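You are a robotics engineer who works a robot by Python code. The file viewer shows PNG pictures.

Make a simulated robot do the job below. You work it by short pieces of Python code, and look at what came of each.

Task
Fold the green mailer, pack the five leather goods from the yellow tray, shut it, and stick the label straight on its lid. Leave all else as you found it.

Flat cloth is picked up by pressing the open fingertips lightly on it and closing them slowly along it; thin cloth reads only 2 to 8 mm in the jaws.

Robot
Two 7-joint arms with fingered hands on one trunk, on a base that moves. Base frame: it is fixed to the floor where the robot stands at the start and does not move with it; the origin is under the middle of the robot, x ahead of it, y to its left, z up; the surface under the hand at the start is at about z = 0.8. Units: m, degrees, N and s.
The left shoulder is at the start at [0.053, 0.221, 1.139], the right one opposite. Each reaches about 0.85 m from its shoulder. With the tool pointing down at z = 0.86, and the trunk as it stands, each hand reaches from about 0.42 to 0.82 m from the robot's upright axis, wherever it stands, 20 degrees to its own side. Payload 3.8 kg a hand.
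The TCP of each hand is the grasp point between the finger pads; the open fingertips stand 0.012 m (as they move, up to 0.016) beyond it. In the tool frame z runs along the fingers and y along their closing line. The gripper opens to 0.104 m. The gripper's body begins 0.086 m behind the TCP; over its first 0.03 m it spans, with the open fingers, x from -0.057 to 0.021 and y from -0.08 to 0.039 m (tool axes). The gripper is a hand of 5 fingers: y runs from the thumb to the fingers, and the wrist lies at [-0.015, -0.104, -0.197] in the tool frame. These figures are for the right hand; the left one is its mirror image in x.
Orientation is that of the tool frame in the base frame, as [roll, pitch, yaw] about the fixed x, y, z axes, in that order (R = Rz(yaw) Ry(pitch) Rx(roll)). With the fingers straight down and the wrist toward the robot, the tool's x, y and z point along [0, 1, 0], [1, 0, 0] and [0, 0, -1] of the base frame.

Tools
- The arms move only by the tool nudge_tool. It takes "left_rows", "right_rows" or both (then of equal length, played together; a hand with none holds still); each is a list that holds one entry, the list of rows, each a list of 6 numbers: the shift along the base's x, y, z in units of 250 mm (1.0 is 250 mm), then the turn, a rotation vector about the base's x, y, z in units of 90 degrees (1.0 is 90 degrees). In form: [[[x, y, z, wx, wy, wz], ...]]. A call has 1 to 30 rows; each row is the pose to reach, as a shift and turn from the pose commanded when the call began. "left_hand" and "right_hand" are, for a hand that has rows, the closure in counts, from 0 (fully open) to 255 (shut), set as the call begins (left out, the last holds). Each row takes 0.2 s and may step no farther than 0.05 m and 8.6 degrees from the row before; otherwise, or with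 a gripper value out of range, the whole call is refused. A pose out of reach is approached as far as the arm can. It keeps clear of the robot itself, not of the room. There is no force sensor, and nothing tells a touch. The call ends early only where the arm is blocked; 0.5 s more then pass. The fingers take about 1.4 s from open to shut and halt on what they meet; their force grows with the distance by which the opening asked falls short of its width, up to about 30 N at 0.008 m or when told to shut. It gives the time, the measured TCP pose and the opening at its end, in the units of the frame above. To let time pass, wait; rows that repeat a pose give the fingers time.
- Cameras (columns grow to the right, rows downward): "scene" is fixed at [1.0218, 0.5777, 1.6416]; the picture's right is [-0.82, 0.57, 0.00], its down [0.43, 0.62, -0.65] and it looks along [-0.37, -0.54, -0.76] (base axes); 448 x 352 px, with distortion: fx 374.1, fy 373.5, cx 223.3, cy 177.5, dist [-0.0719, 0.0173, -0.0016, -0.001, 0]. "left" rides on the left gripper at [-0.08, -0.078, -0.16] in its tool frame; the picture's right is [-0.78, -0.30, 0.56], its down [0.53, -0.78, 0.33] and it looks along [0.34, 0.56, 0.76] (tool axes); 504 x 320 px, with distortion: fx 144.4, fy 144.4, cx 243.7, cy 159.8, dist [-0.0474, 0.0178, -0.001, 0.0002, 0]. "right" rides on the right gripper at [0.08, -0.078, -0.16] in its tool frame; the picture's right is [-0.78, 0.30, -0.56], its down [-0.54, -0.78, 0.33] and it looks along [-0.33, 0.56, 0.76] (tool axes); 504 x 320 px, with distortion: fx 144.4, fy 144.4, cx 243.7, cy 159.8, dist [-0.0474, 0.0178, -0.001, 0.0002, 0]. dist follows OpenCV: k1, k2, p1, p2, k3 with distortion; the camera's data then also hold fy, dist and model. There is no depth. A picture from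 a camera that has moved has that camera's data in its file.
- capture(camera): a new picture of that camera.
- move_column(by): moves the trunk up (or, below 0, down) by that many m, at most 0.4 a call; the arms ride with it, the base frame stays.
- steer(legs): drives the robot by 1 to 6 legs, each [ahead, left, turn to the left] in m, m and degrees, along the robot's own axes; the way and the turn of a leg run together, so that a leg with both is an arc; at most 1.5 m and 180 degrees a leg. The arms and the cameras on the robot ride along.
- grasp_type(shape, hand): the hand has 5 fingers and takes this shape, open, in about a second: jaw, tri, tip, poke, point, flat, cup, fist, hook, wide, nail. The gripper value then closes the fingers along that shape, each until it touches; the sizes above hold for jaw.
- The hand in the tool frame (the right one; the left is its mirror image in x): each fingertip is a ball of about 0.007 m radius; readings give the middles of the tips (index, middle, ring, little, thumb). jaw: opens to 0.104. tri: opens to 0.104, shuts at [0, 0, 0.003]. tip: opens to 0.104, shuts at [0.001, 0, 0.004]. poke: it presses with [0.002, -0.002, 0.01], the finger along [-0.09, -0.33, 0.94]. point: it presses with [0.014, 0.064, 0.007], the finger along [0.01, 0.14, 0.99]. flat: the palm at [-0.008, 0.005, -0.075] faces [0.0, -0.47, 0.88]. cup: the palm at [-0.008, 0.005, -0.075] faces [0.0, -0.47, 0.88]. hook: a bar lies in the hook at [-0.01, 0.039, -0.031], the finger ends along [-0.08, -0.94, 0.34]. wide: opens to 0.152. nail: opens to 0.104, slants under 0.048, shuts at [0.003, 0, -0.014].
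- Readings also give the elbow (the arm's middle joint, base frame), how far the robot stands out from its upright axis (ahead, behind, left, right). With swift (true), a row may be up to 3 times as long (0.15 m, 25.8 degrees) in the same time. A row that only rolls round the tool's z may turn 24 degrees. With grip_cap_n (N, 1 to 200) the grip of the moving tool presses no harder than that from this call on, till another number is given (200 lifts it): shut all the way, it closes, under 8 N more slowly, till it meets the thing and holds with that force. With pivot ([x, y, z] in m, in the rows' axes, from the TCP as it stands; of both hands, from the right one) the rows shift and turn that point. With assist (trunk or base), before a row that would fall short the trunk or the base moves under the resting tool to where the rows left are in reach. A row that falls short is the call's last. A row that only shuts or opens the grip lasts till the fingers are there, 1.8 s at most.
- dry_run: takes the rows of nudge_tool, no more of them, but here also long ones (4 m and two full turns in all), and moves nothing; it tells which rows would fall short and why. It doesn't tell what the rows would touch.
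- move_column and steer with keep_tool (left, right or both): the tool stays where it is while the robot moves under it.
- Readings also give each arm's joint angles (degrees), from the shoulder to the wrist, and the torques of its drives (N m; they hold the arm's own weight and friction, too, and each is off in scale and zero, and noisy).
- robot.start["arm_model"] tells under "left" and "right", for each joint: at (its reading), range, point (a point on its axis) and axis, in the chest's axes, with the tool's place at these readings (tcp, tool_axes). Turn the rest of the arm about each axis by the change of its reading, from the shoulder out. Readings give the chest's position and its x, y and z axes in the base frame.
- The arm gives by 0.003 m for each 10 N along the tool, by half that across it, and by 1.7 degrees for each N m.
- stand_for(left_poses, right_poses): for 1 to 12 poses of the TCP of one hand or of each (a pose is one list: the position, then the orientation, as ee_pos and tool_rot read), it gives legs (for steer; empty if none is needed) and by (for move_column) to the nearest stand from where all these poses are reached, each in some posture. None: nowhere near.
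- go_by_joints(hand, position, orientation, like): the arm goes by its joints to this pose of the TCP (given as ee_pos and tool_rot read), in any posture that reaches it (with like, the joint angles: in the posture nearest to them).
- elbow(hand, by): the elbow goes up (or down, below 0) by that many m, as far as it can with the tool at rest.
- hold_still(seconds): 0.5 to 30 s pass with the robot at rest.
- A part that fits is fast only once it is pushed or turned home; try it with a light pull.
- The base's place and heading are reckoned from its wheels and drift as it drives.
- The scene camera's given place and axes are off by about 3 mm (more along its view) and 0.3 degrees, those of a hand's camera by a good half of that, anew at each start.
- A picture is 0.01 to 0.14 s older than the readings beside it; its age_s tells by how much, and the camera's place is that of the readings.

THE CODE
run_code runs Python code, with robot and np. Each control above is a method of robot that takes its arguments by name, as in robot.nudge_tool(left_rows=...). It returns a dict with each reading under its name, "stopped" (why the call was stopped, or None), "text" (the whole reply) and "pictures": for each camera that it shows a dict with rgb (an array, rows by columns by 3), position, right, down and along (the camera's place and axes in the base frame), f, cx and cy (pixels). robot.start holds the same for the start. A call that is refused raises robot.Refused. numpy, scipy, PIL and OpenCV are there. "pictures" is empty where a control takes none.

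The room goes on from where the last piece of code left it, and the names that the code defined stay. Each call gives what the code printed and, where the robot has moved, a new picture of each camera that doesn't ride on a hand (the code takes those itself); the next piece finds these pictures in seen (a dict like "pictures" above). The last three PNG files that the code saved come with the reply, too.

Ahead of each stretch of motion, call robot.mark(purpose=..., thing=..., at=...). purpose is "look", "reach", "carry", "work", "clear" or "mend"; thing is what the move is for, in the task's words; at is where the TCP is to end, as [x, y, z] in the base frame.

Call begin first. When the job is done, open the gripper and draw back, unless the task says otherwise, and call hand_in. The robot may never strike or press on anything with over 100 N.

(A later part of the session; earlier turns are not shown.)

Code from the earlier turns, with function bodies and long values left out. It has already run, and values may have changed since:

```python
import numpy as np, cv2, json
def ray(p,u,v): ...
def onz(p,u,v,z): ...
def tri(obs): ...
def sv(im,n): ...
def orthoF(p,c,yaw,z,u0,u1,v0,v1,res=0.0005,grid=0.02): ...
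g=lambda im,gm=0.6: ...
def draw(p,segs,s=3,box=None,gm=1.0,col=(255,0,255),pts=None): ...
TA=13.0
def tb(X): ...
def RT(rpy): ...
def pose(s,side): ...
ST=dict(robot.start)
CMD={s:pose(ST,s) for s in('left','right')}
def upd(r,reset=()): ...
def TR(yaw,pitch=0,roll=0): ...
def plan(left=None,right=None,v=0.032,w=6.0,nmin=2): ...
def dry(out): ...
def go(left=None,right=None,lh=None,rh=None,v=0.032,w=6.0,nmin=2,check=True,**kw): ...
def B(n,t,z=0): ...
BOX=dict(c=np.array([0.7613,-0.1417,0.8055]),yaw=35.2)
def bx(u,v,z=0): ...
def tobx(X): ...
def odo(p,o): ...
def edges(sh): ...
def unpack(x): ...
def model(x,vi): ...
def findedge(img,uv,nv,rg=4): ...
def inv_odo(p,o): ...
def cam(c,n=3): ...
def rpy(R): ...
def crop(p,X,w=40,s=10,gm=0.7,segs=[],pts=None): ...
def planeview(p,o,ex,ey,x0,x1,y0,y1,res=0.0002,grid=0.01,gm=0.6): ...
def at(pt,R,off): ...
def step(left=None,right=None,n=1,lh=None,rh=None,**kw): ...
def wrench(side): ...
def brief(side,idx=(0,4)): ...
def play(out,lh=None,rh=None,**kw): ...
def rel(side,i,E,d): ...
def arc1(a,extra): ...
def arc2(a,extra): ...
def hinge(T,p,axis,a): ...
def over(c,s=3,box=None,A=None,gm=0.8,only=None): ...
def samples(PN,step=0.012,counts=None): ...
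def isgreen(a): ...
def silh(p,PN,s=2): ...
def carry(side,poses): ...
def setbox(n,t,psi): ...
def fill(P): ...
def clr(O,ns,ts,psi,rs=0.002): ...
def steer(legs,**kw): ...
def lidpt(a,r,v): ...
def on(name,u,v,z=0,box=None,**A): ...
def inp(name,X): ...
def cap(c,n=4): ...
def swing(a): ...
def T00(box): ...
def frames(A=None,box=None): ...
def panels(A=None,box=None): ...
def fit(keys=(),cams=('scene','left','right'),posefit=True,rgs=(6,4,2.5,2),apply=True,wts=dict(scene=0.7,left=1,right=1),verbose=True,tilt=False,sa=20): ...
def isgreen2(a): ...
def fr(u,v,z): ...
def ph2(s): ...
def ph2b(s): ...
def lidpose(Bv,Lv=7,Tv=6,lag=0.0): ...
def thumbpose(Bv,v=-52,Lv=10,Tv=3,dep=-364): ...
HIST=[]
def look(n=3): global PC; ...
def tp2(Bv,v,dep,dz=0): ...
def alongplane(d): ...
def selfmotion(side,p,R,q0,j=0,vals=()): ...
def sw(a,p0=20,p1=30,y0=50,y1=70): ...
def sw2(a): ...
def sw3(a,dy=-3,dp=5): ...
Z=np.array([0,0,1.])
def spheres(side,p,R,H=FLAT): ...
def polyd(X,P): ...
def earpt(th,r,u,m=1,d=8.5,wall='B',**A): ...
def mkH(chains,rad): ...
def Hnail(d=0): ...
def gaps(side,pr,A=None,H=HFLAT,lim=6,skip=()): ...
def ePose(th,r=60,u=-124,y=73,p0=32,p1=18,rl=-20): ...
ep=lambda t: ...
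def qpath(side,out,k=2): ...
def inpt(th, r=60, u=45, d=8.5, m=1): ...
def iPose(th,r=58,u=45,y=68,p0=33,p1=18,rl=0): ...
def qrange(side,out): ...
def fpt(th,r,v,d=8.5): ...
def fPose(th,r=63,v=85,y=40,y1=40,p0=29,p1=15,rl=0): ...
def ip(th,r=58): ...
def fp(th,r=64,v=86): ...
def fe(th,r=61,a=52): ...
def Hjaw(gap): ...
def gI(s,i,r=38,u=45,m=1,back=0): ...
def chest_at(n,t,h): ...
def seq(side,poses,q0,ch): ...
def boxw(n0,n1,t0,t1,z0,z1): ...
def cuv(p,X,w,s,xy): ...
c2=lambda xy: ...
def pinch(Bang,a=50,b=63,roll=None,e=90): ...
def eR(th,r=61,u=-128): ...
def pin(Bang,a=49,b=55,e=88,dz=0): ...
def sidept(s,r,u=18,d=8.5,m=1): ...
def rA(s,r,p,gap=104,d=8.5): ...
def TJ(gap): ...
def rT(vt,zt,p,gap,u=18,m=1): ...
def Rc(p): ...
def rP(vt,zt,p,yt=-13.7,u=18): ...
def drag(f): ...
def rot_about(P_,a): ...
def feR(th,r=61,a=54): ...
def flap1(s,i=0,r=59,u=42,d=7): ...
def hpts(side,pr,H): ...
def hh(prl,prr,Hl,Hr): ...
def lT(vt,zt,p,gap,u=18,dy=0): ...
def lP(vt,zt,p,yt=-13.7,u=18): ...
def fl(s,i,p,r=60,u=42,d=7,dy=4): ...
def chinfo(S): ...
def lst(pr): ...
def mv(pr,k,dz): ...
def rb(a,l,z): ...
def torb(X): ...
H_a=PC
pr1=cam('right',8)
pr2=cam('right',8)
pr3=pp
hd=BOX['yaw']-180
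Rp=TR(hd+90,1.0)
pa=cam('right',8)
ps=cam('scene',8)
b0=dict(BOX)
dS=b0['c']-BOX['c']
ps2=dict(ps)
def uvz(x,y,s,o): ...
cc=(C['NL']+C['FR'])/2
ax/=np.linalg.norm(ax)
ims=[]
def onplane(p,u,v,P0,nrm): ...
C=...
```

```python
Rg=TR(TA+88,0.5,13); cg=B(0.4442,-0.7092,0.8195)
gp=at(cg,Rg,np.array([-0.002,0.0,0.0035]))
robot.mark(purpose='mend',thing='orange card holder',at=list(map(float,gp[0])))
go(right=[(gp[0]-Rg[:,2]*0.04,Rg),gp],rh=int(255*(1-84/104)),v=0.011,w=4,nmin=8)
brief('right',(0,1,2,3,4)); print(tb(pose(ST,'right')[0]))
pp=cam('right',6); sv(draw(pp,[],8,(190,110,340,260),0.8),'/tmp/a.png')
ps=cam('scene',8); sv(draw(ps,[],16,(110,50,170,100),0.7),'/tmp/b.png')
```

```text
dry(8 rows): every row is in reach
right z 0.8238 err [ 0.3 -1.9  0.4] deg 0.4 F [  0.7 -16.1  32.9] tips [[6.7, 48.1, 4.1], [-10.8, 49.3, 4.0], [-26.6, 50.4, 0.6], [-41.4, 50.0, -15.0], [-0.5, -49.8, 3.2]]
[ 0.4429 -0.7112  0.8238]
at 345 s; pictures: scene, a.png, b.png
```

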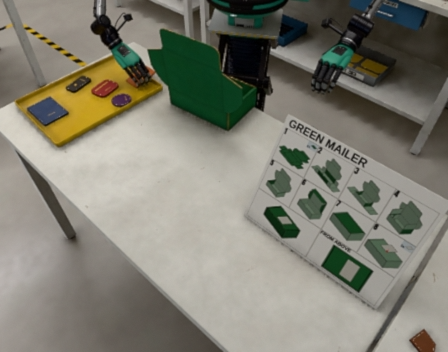

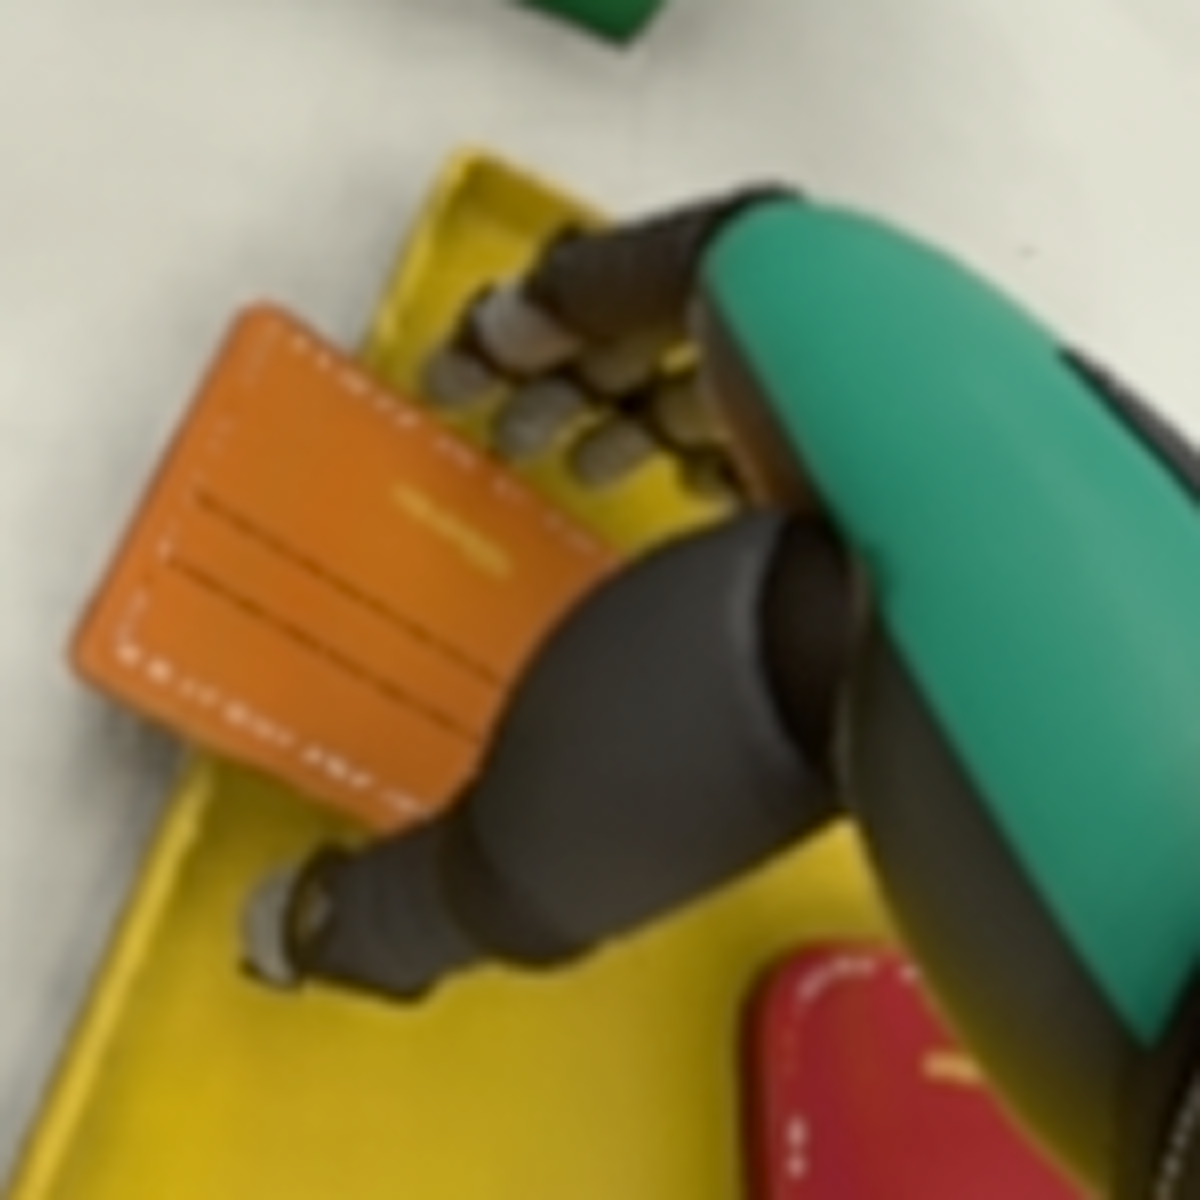

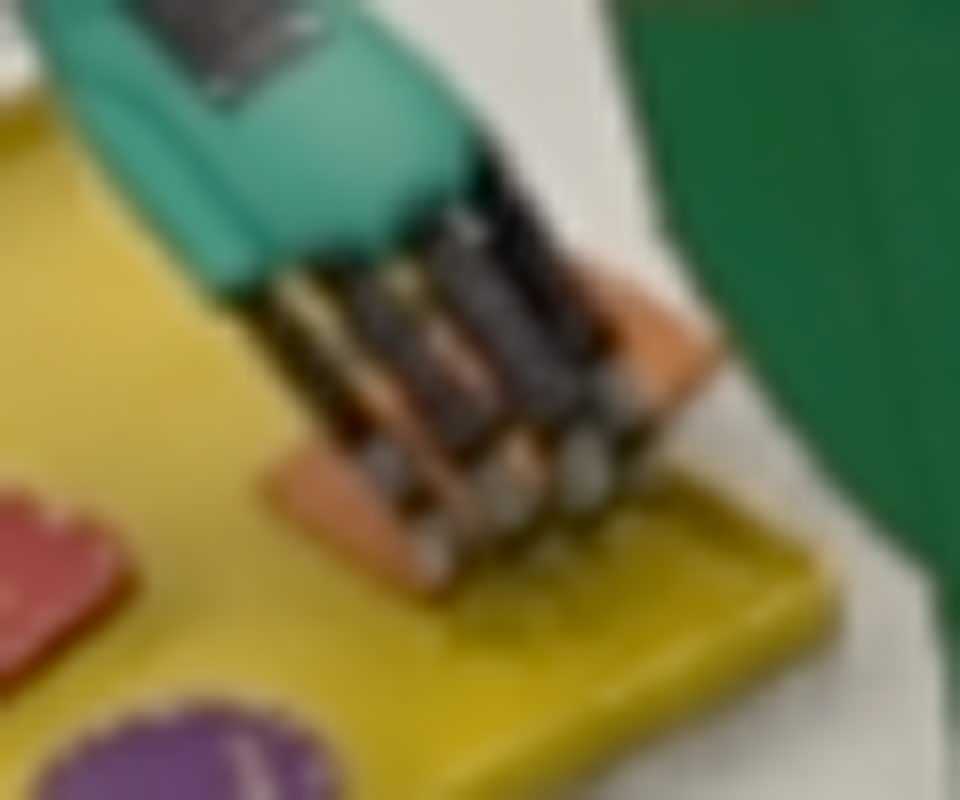

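```python
step(right=(0,0,0),n=4,rh=255,grip_cap_n=12)
brief('right',(0,1,2,3,4))
robot.mark(purpose='carry',thing='orange card holder',at=list(map(float,bx(0,48,17))))
go(right=[(CMD['right'][0]+Z*0.012,CMD['right'][1]),(CMD['right'][0]+Z*0.03,TR(TA+89,0.5,7))],v=0.012,check=False)
brief('right',(0,1,2,3,4))
pp=cam('right',4); sv(draw(pp,[],8,(190,110,340,260),0.8),'/tmp/a.png')
```

```text
right z 0.8236 err [ 0.3 -1.8  0.2] deg 0.4 F [  0.8 -15.3  32.3] tips [[6.1, 36.7, 4.3], [-10.9, 37.7, 3.6], [-28.5, 38.5, 0.0], [-43.6, 34.3, -12.0], [0.6, -42.0, 3.5]]
right z 0.8517 err [-0.9 -1.3 -1.7] deg 0.1 F [ -0.4 -15.   30. ] tips [[6.1, 36.7, 4.3], [-10.9, 37.7, 3.6], [-28.5, 38.5, 0.0], [-43.6, 34.3, -12.0], [0.6, -42.0, 3.5]]
at 348 s; pictures: scene, a.png
```

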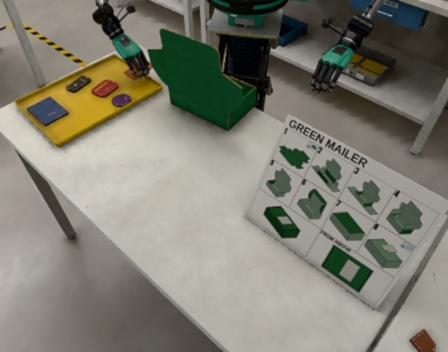

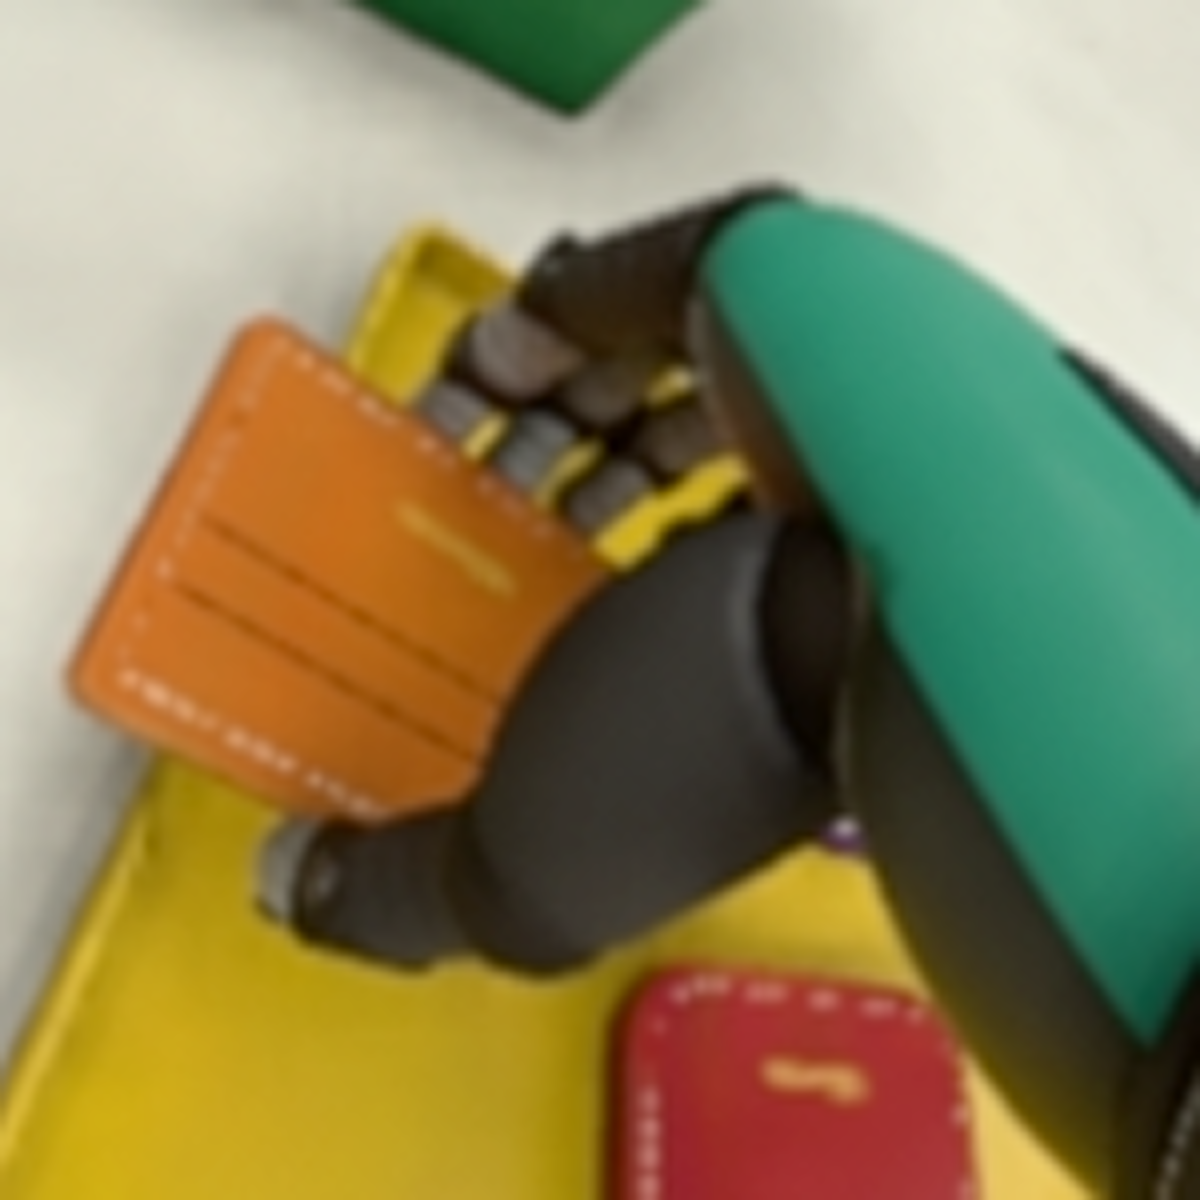

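```python
way2=[(bx(-14,262,88),TR(hd+86,1,2)),(bx(-4,200,103),Rp),(bx(0,110,104),Rp),(bx(0,54,92),Rp),(bx(0,47,50),Rp),(bx(0,47,14),Rp)]
o=plan(right=way2,v=0.028)
print([ (i,g_) for i,g_ in ((i,gaps('right',p_,H=Hjaw(68),lim=12)) for i,p_ in enumerate(o['right'])) if g_]); print(qrange('right',o))
if dry(o): play(o)
brief('right',(0,1,2,3,4)); print(tobx(pose(ST,'right')[0]))
look(); sv(over('right',3),'/tmp/b.png')
```

```text
[(13, {'base': '4@m3.0', 'table': '5@m3.0'})]
min [ 41.  60. -63. 124.  68. -63. -67.] max [ 50. 114. -41. 137. 135. -40.  -8.] step 10 err 0.0
dry(14 rows): every row is in reach
right z 0.8151 err [ 0.8 -2.  -1.9] deg 0.3 F [  6.4 -16.6  27.8] tips [[6.0, 37.6, 3.7], [-10.9, 37.7, 3.6], [-28.5, 38.5, 0.0], [-43.6, 34.3, -12.0], [-0.4, -41.7, 3.5]]
[-0.0436 49.2028 12.1   ]
at 352 s; pictures: scene, b.png
```

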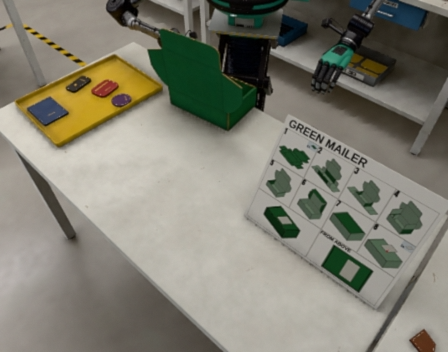

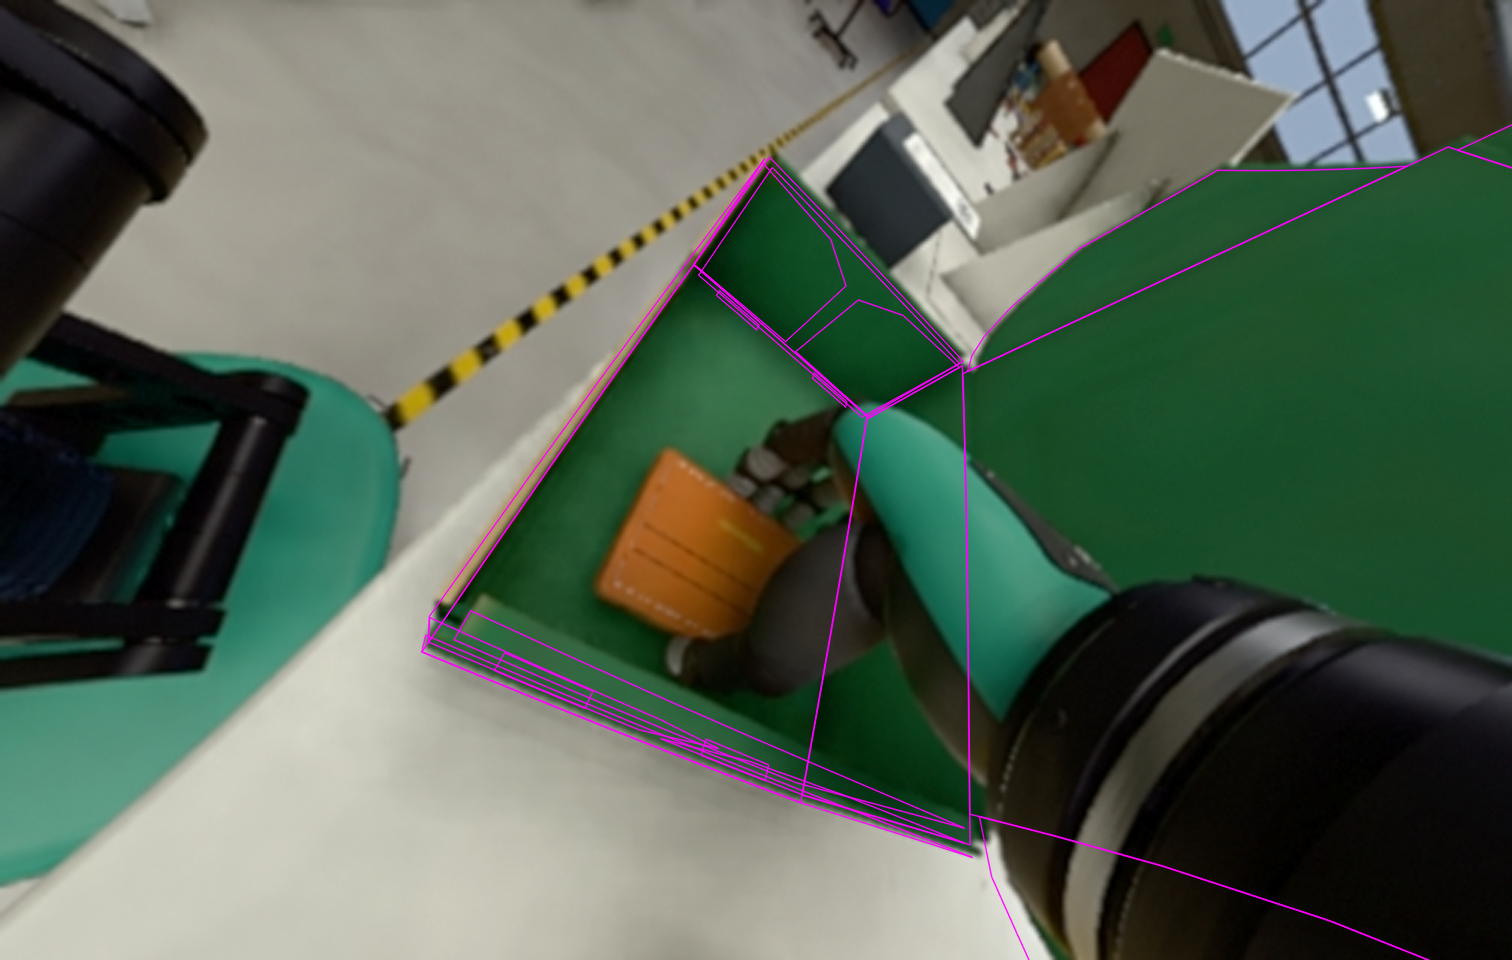

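```python
robot.mark(purpose='clear',thing='orange card holder',at=list(map(float,bx(0,60,100))))
step(right=(0,0,0),n=2,rh=66)
brief('right',(0,1,2,4))
o=plan(right=[(bx(0,46,60),Rp),(bx(0,56,98),Rp),(bx(-2,130,106),Rp)],v=0.034); play(o)
brief('right',(0,1,2,4))
look(); fit([],cams=('right',),rgs=(6,4,3,2)); BRn=dict(BOX); hd=BOX['yaw']-180
sv(draw(PC['right'],[],3,None,0.8),'/tmp/a.png')
way=[(bx(-8,215,104),TR(hd+86)),(B(0.46,-0.71,0.90),TR(TA+70)),(B(0.60,-0.775,0.89),TR(TA+30)),(B(0.745,-0.802,0.872),TR(TA-1))]
o=plan(right=way,v=0.04,w=7.5)
print([ (i,g_) for i,g_ in ((i,gaps('right',p_,H=Hjaw(104),lim=14)) for i,p_ in enumerate(o['right'])) if g_]); print(qrange('right',o))
robot.mark(purpose='reach',thing='blue passport holder',at=list(map(float,B(0.767,-0.802,0.825))))
if dry(o): play(o,rh=0)
brief('right',(0,1,2,3,4))
pr4=cam('right',8); sv(draw(pr4,[],3,None,0.8),'/tmp/b.png')
q=dict(pr4); q['rgb']=g(pr4['rgb'],0.8)
sv(orthoF(q,(0,0),TA,0.814,0.52,0.90,-0.96,-0.60,res=0.0004,grid=0.02),'/tmp/c.png')
```

```text
right z 0.8155 err [ 0.9 -2.  -1.5] deg 0.2 F [  6.1 -14.7  27. ] tips [[5.8, 44.8, 4.2], [-10.5, 45.9, 4.3], [-28.2, 46.3, 0.5], [0.3, -46.9, 3.4]]
right z 0.9070 err [-1.9 -1.9 -2. ] deg 0.4 F [  5.9 -23.5  29.5] tips [[5.8, 44.8, 4.2], [-10.5, 45.9, 4.3], [-28.2, 46.3, 0.5], [0.3, -46.9, 3.4]]
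fit tbl [ 0.3623 -0.4082  0.803 ] psi 187.43 pitch 0.0 roll 0.0 {} n [155] med px 0.58
[]
min [-34.  91. -61.  82. 100. -49. -46.] max [ 48. 140. -19. 138. 140.  -5.  24.] step 13 err 0.0
dry(16 rows): every row is in reach
right z 0.8719 err [ 0.3 -2.3 -0.1] deg 0.4 F [-14.2  -5.2  34.6] tips [[6.0, 55.7, 3.6], [-9.9, 58.6, 4.1], [-28.0, 58.7, -0.3], [-41.8, 54.4, -17.4], [-0.4, -59.9, 2.2]]
at 360 s; pictures: scene, a.png, b.png, c.png
```

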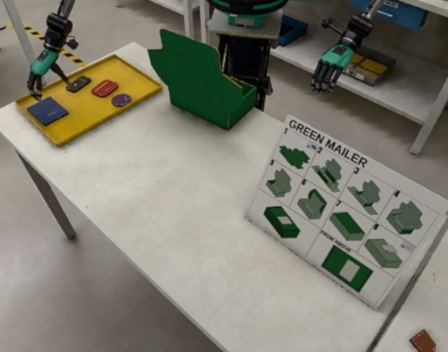

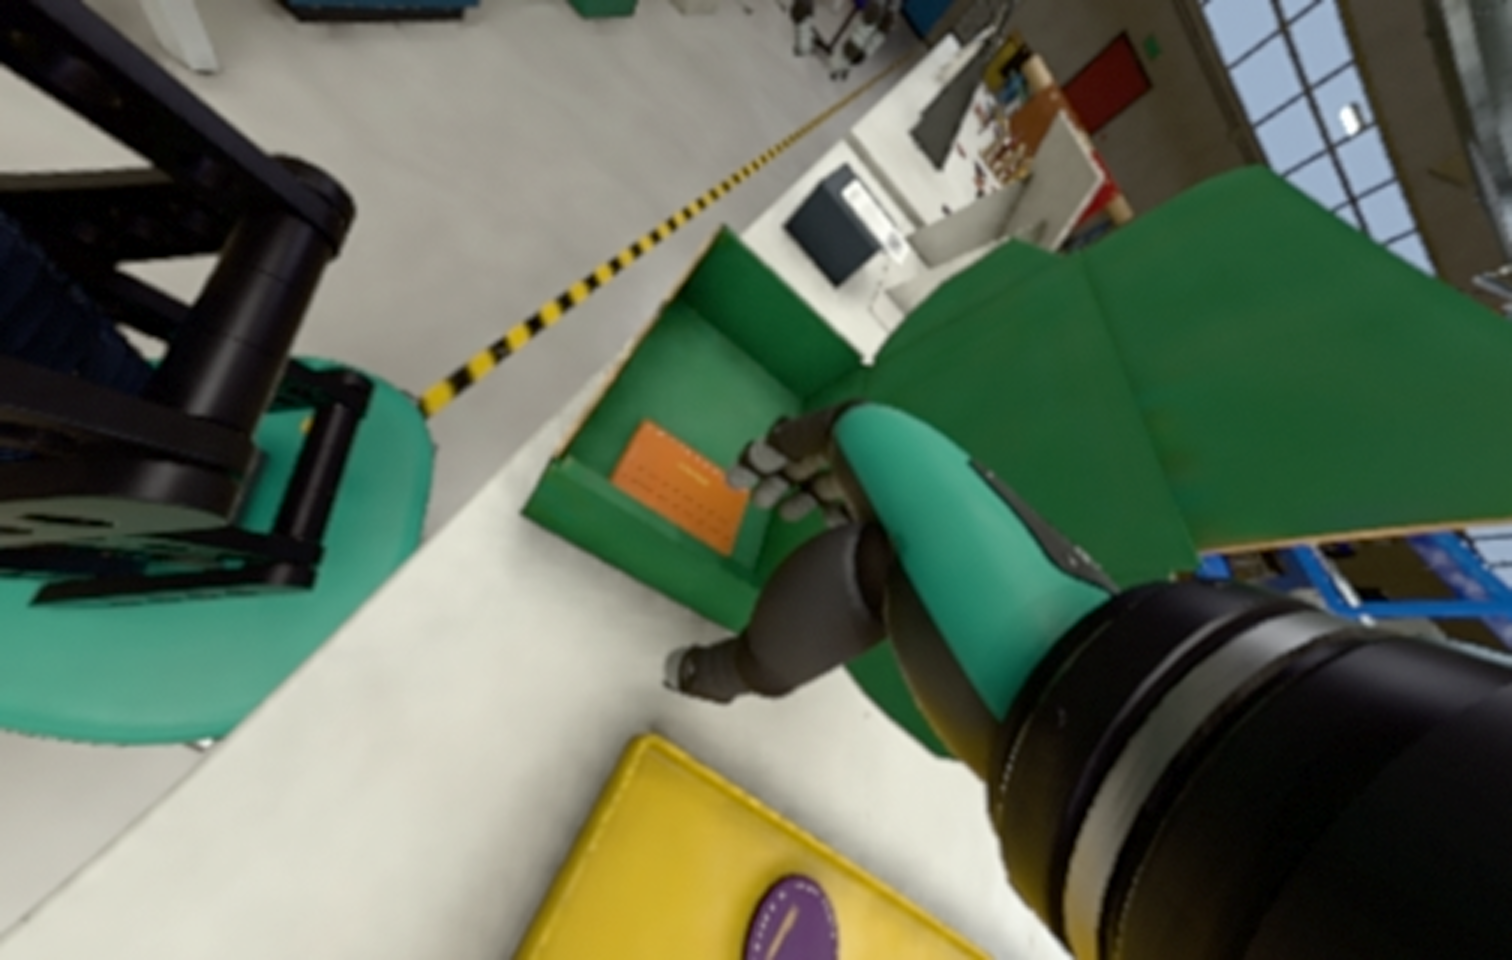

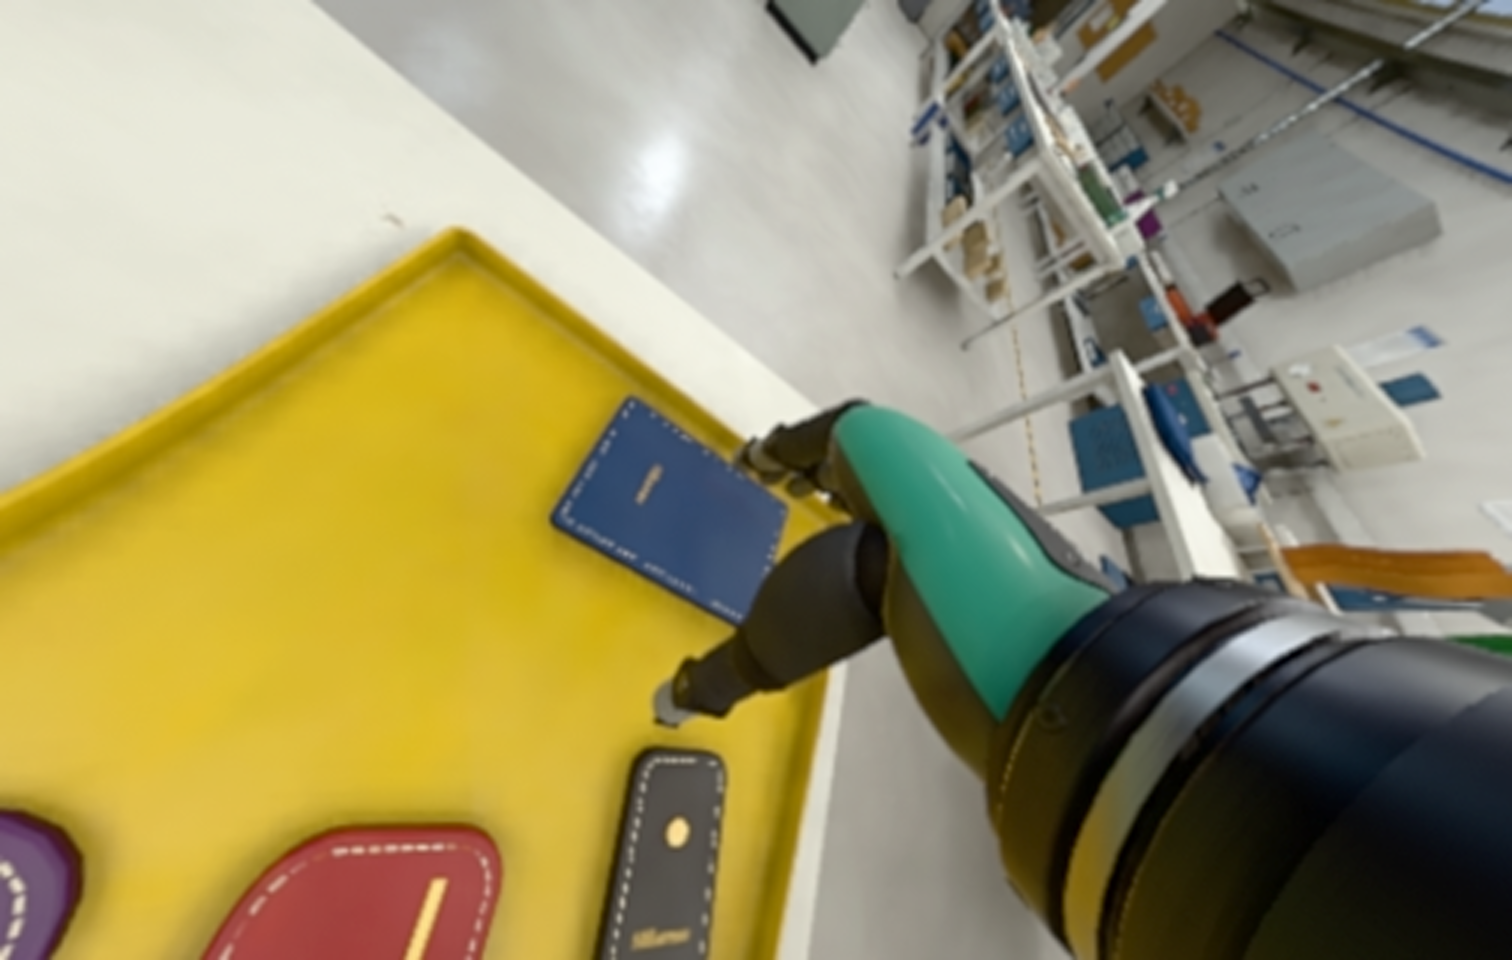

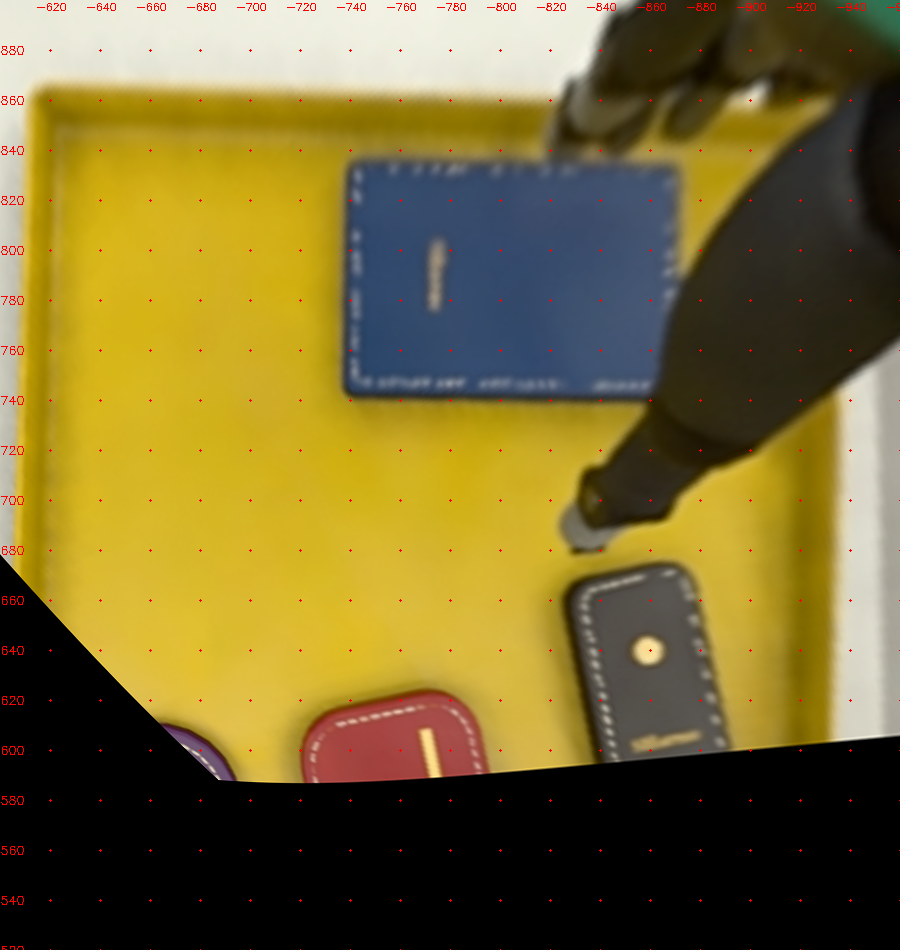

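```python
Rg=TR(TA-0.7); t0=B(0.822-0.058,-0.801,0)
go(right=[(t0+Z*0.84,Rg),(t0+Z*0.8205,Rg)],v=0.016,check=False)
brief('right',(0,1,2,4))
robot.mark(purpose='work',thing='blue passport holder',at=list(map(float,t0+B(-0.026,0,0.8205))))
go(right=[(t0+B(-0.026,0,0.8205),Rg)],v=0.009,check=False)
brief('right',(0,1,2,4))
pr5=cam('right',6)
q=dict(pr5); q['rgb']=g(pr5['rgb'],0.8)
sv(orthoF(q,(0,0),TA,0.814,0.62,0.90,-0.96,-0.66,res=0.0004,grid=0.02),'/tmp/c.png')
```

```text
right z 0.8241 err [ 0.6 -1.4  3.6] deg 0.4 F [-15.3  -3.1  31.5] tips [[6.0, 55.7, 3.6], [-11.2, 59.6, 4.3], [-28.0, 58.7, -0.3], [-0.4, -59.9, 2.2]]
right z 0.8230 err [ 1.  -1.   2.5] deg 0.4 F [-14.2  -3.1  31.1] tips [[6.0, 55.7, 3.6], [-10.9, 59.1, 3.3], [-28.0, 58.7, -0.3], [-0.4, -59.9, 2.2]]
at 365 s; pictures: scene, c.png
```

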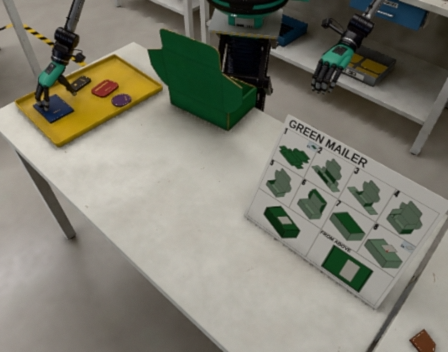

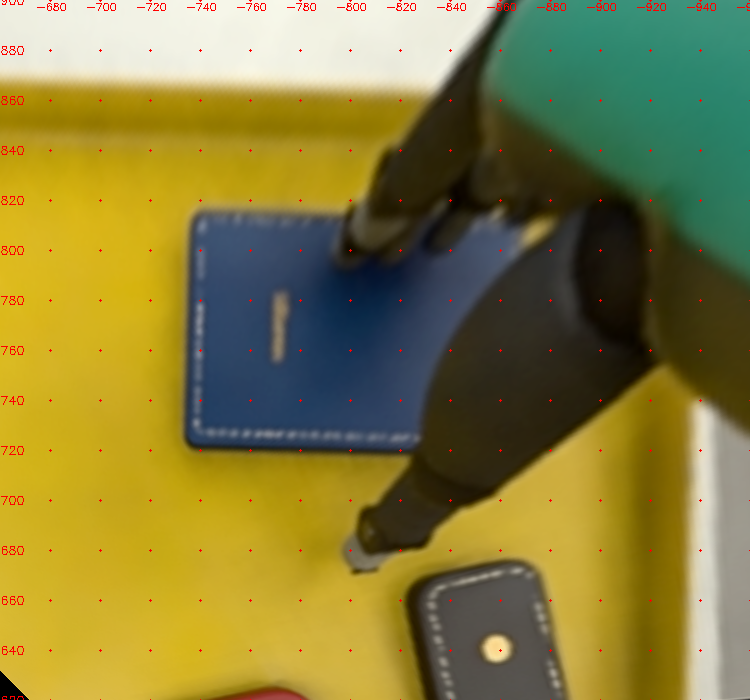

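```python
Rg=TR(TA-1.3,0.8); cg=B(0.7685,-0.8015,0)
robot.mark(purpose='reach',thing='blue passport holder',at=list(map(float,cg+Z*0.814)))
go(right=[(CMD['right'][0]+Z*0.009,CMD['right'][1]),(cg+Z*0.831,Rg)],v=0.014,check=False)
upd(robot.grasp_type(shape='tri',hand='right'))
brief('right',(0,1,2,3,4))
pr5=cam('right',6)
q=dict(pr5); q['rgb']=g(pr5['rgb'],0.8)
t,R=pose(ST,'right'); print([tb(t+R@np.array(x)).round(4) for x in ST['right_fingertips']])
sv(orthoF(q,(0,0),TA,0.8125,0.62,0.90,-0.96,-0.66,res=0.0004,grid=0.02),'/tmp/c.png')
```

```text
right z 0.8325 err [ 1.4 -2.   1.5] deg 0.2 F [-14.4  -3.   34.1] tips [[8.8, 58.4, 3.0], [-9.1, 58.6, 3.9], [-24.4, -7.4, -53.4], [-36.9, -8.9, -55.7], [0.1, -58.8, 2.8]]
[array([ 0.828 , -0.7961,  0.8303]), array([ 0.8279, -0.814 ,  0.8294]), array([ 0.7608, -0.8279,  0.8858]), array([ 0.759 , -0.8404,  0.8881]), array([ 0.7107, -0.8026,  0.8289])]
at 367 s; pictures: scene, c.png
```

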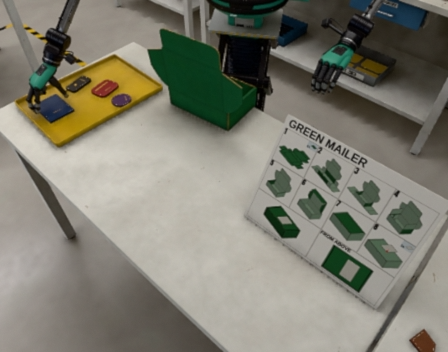

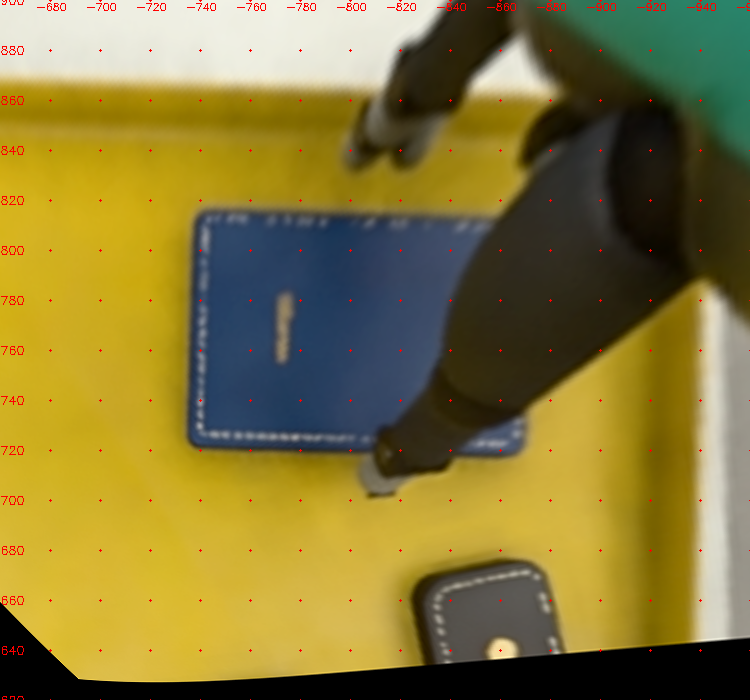

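```python
cg=B(0.7668,-0.8012,0)
go(right=[(cg+Z*0.8125,Rg)],v=0.01,nmin=3,check=False)
brief('right',(0,1,4))
step(right=(0,0,0),n=3,rh=255,grip_cap_n=16)
brief('right',(0,1,4))
pp=cam('right',4); sv(draw(pp,[],7,(170,90,340,260),0.8),'/tmp/a.png')
```

```text
right z 0.8142 err [ 1.3 -3.5  1.7] deg 0.3 F [-14.3  -2.6  31.8] tips [[8.8, 58.4, 3.0], [-9.1, 58.6, 3.9], [0.1, -58.8, 2.8]]
right z 0.8144 err [ 0.8 -3.7  1.9] deg 0.2 F [-17.   -3.8  33.3] tips [[9.2, 55.5, 3.7], [-8.4, 54.0, 3.8], [0.3, -52.0, 3.0]]
at 369 s; pictures: scene, a.png
```

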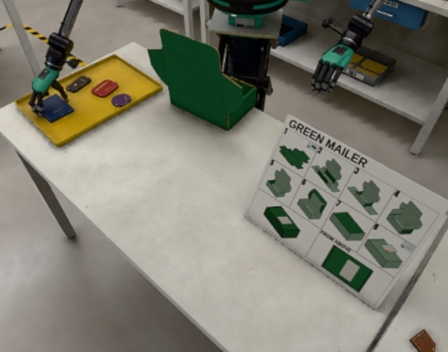

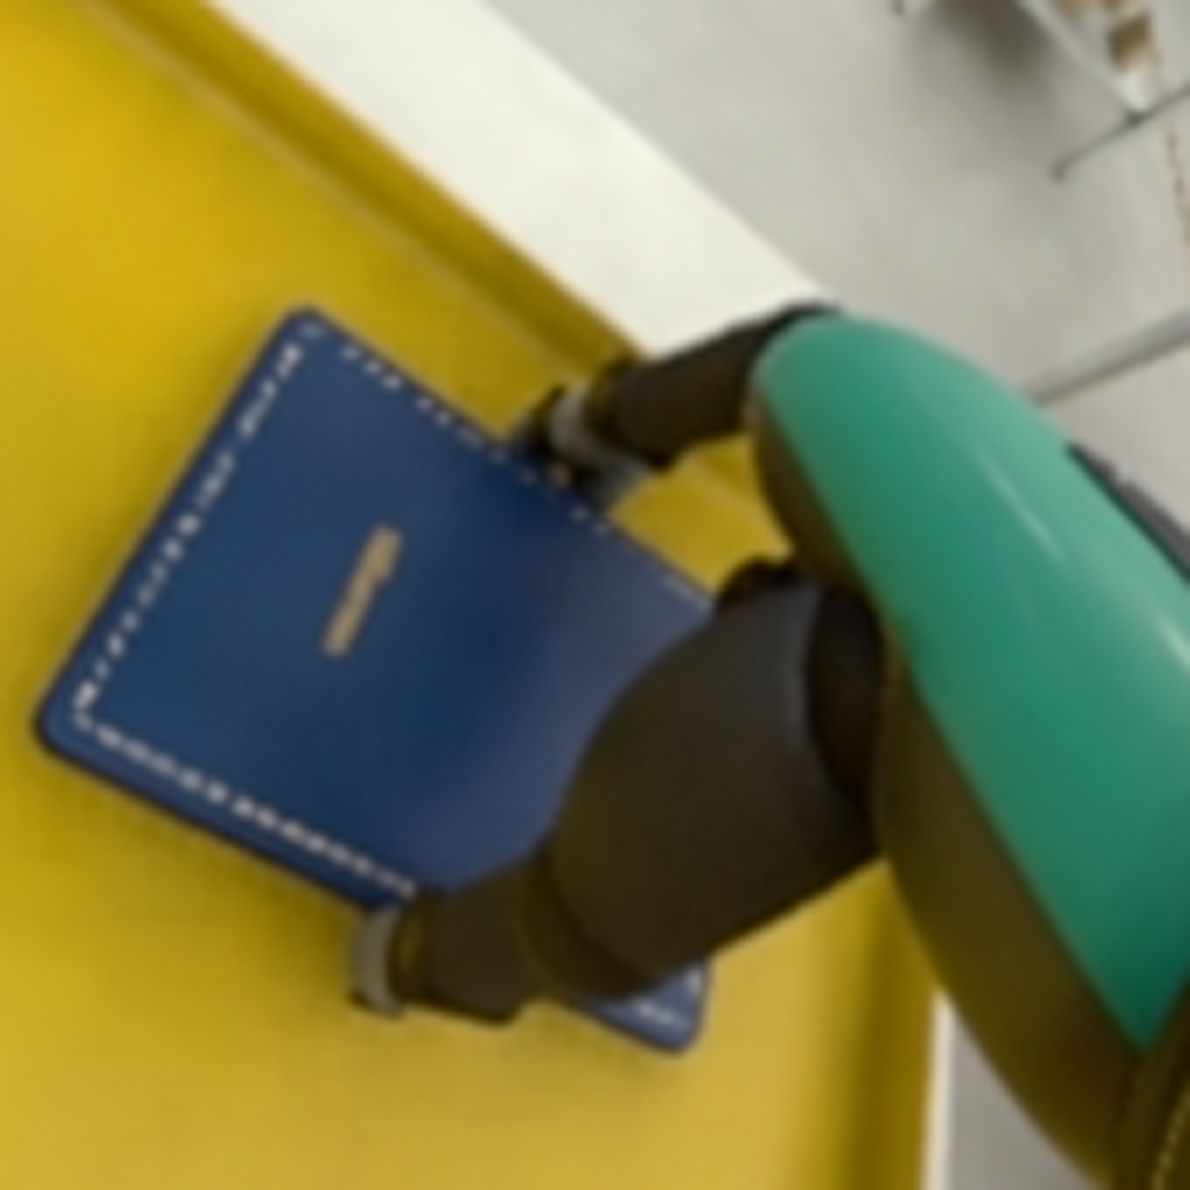

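```python
robot.mark(purpose='carry',thing='blue passport holder',at=list(map(float,bx(-5,-37,18.5))))
go(right=[(CMD['right'][0]+Z*0.02,Rg),(B(0.745,-0.80,0.858),TR(TA+2,0.8))],v=0.014,check=False)
brief('right',(0,1,4))
pp=cam('right',4); t,R=pose(ST,'right')
sv(planeview(pp,t+R[:,2]*0.002,-R[:,0],R[:,1],-0.09,0.09,-0.07,0.07,res=0.0002,grid=0.01,gm=0.8),'/tmp/a.png')
```

```text
right z 0.8578 err [-0.1 -2.2 -0.2] deg 0.1 F [-13.   -4.4  33.4] tips [[8.5, 54.8, 4.2], [-8.1, 54.4, 4.1], [0.3, -52.0, 3.0]]
at 371 s; pictures: scene, a.png
```

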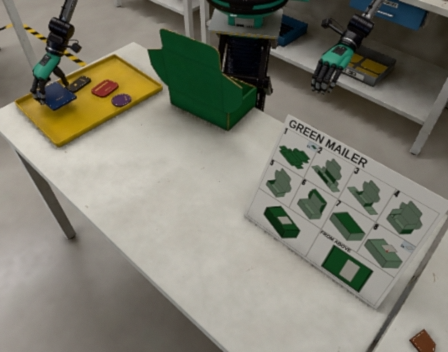

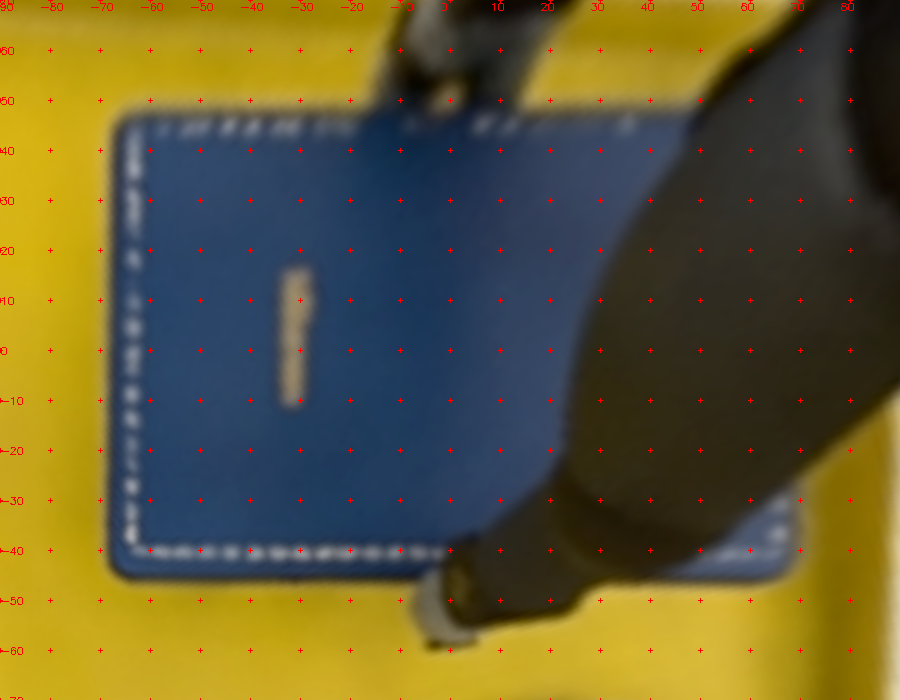

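```python
Rp=TR(hd+90,0.8)
way=[(B(0.61,-0.78,0.885),TR(TA+32,0.8)),(B(0.47,-0.735,0.90),TR(TA+72,0.8)),(bx(-6,255,104),TR(hd+86,0.8)),(bx(1,190,106),Rp),(bx(0,80,106),Rp),(bx(-3,-30,100),Rp)]
o=plan(right=way,v=0.032,w=6)
def boxH(lx,ly,z=0.006,r=3):
    P=np.array([[sx*lx*k,sy*ly,z] for sx in(-1,1) for sy in(-1,1) for k in(1,0.5,0)]+[[sx*lx,0,z] for sx in(-1,1)]); return (P,np.full(len(P),r/1000),['o']*len(P))
print([ (i,g_) for i,g_ in ((i,gaps('right',p_,H=Hjaw(96),lim=14)) for i,p_ in enumerate(o['right'])) if g_])
print([ (i,g_) for i,g_ in ((i,gaps('right',p_,H=boxH(0.068,0.047),lim=14)) for i,p_ in enumerate(o['right'])) if g_]); print(qrange('right',o))
if dry(o): play(o)
brief('right',(0,1,4))
look(); fit([],cams=('right',),rgs=(6,4,3,2)); print(tobx(pose(ST,'right')[0]))
sv(over('right',3),'/tmp/a.png')
```

```text
[]
[(21, {'L': '14@o', 'wL': '14@o'}), (22, {'L': '13@o'}), (23, {'L': '12@o'}), (24, {'L': '11@o'}), (25, {'L': '10@o'})]
min [-30.  44. -66.  86.  70. -69. -59.] max [ 62. 135. -17. 138. 133.  -6.  28.] step 11 err 0.0
dry(26 rows): every row is in reach
right z 0.9030 err [-1.9 -2.1  0. ] deg 0.3 F [ 5.6 -9.3 25.4] tips [[8.5, 54.6, 5.2], [-8.1, 54.4, 4.1], [0.3, -52.0, 3.0]]
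fit tbl [ 0.3632 -0.4041  0.803 ] psi 187.47 pitch 0.0 roll 0.0 {} n [57] med px 0.56
[  0.9193 -24.73   100.    ]
at 377 s; pictures: scene, a.png
```

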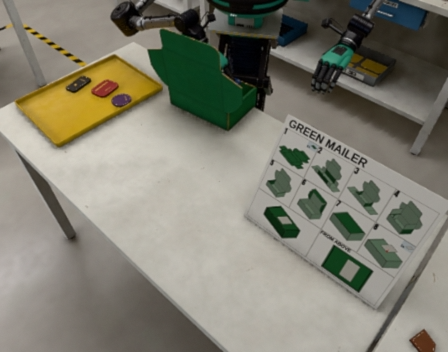

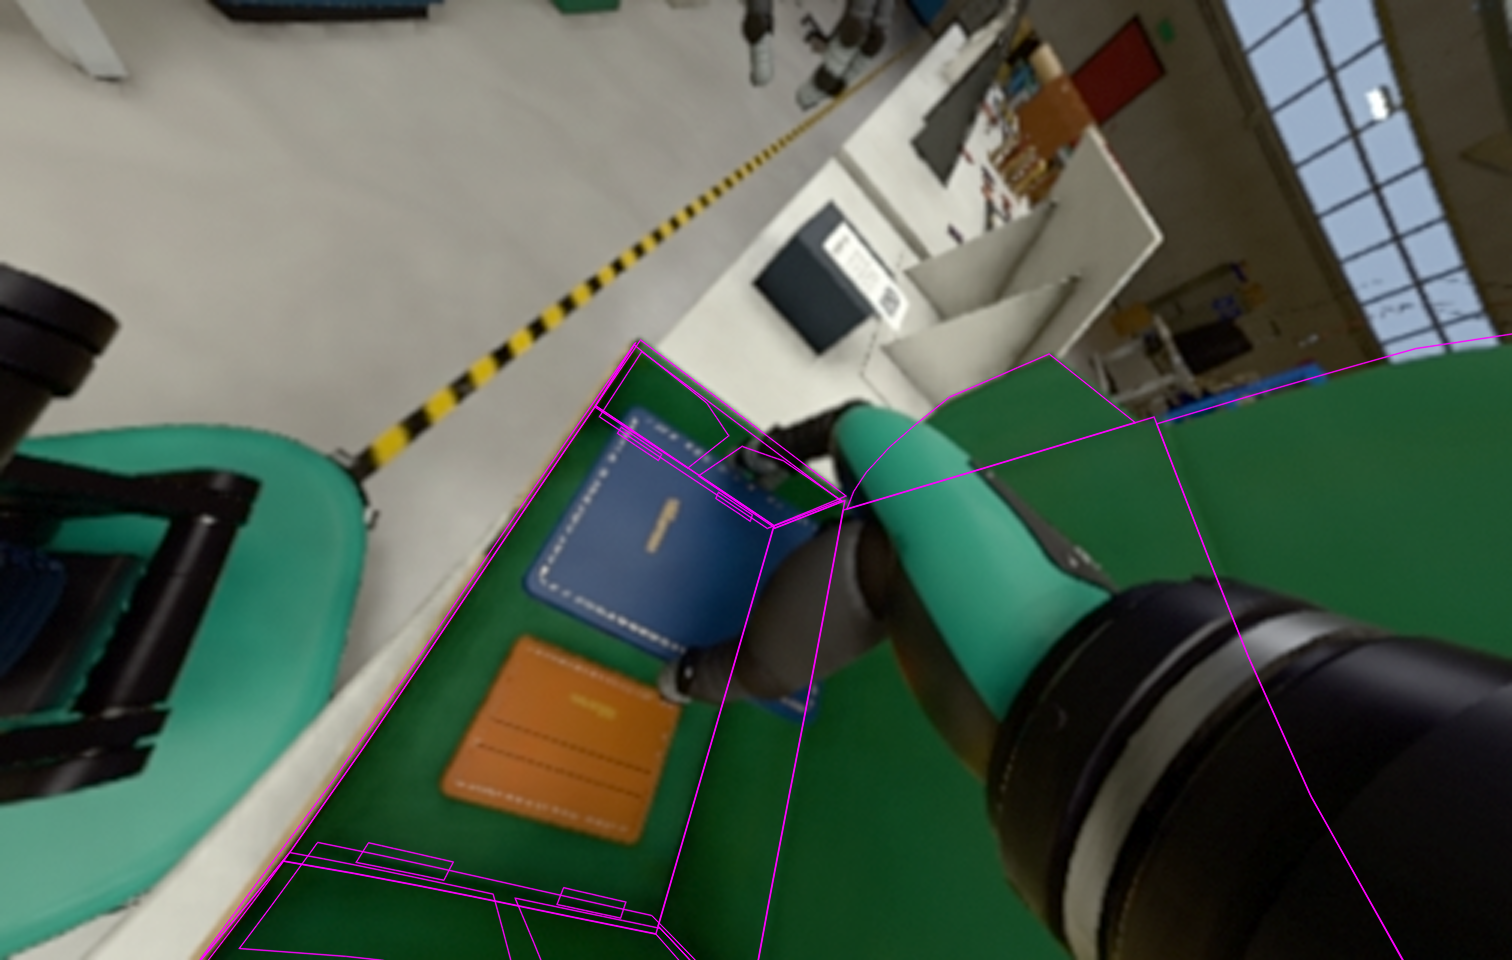

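```python
hd=BOX['yaw']-180; Rp=TR(hd+90,0.8); BRn=dict(BOX)
o=plan(right=[(bx(-5,-34,80),Rp),(bx(-6,-36,45),Rp),(bx(-6,-37,16.5),Rp)],v=0.02)
print([ (i,g_) for i,g_ in ((i,gaps('right',p_,H=Hjaw(104),lim=10)) for i,p_ in enumerate(o['right'])) if g_])
if dry(o): play(o)
brief('right',(0,1,4)); print(tobx(pose(ST,'right')[0]))
look(); sv(over('right',3),'/tmp/a.png')
```

```text
[(5, {'base': '6@t3.0', 'table': '8@t3.0'})]
dry(6 rows): every row is in reach
right z 0.8211 err [-1.   0.4  1.6] deg 0.1 F [ 5.5 -6.9 20.7] tips [[7.8, 54.3, 5.2], [-9.0, 53.0, 3.7], [0.3, -52.0, 3.0]]
[ -5.207  -37.7068  18.1   ]
at 378 s; pictures: scene, a.png
```

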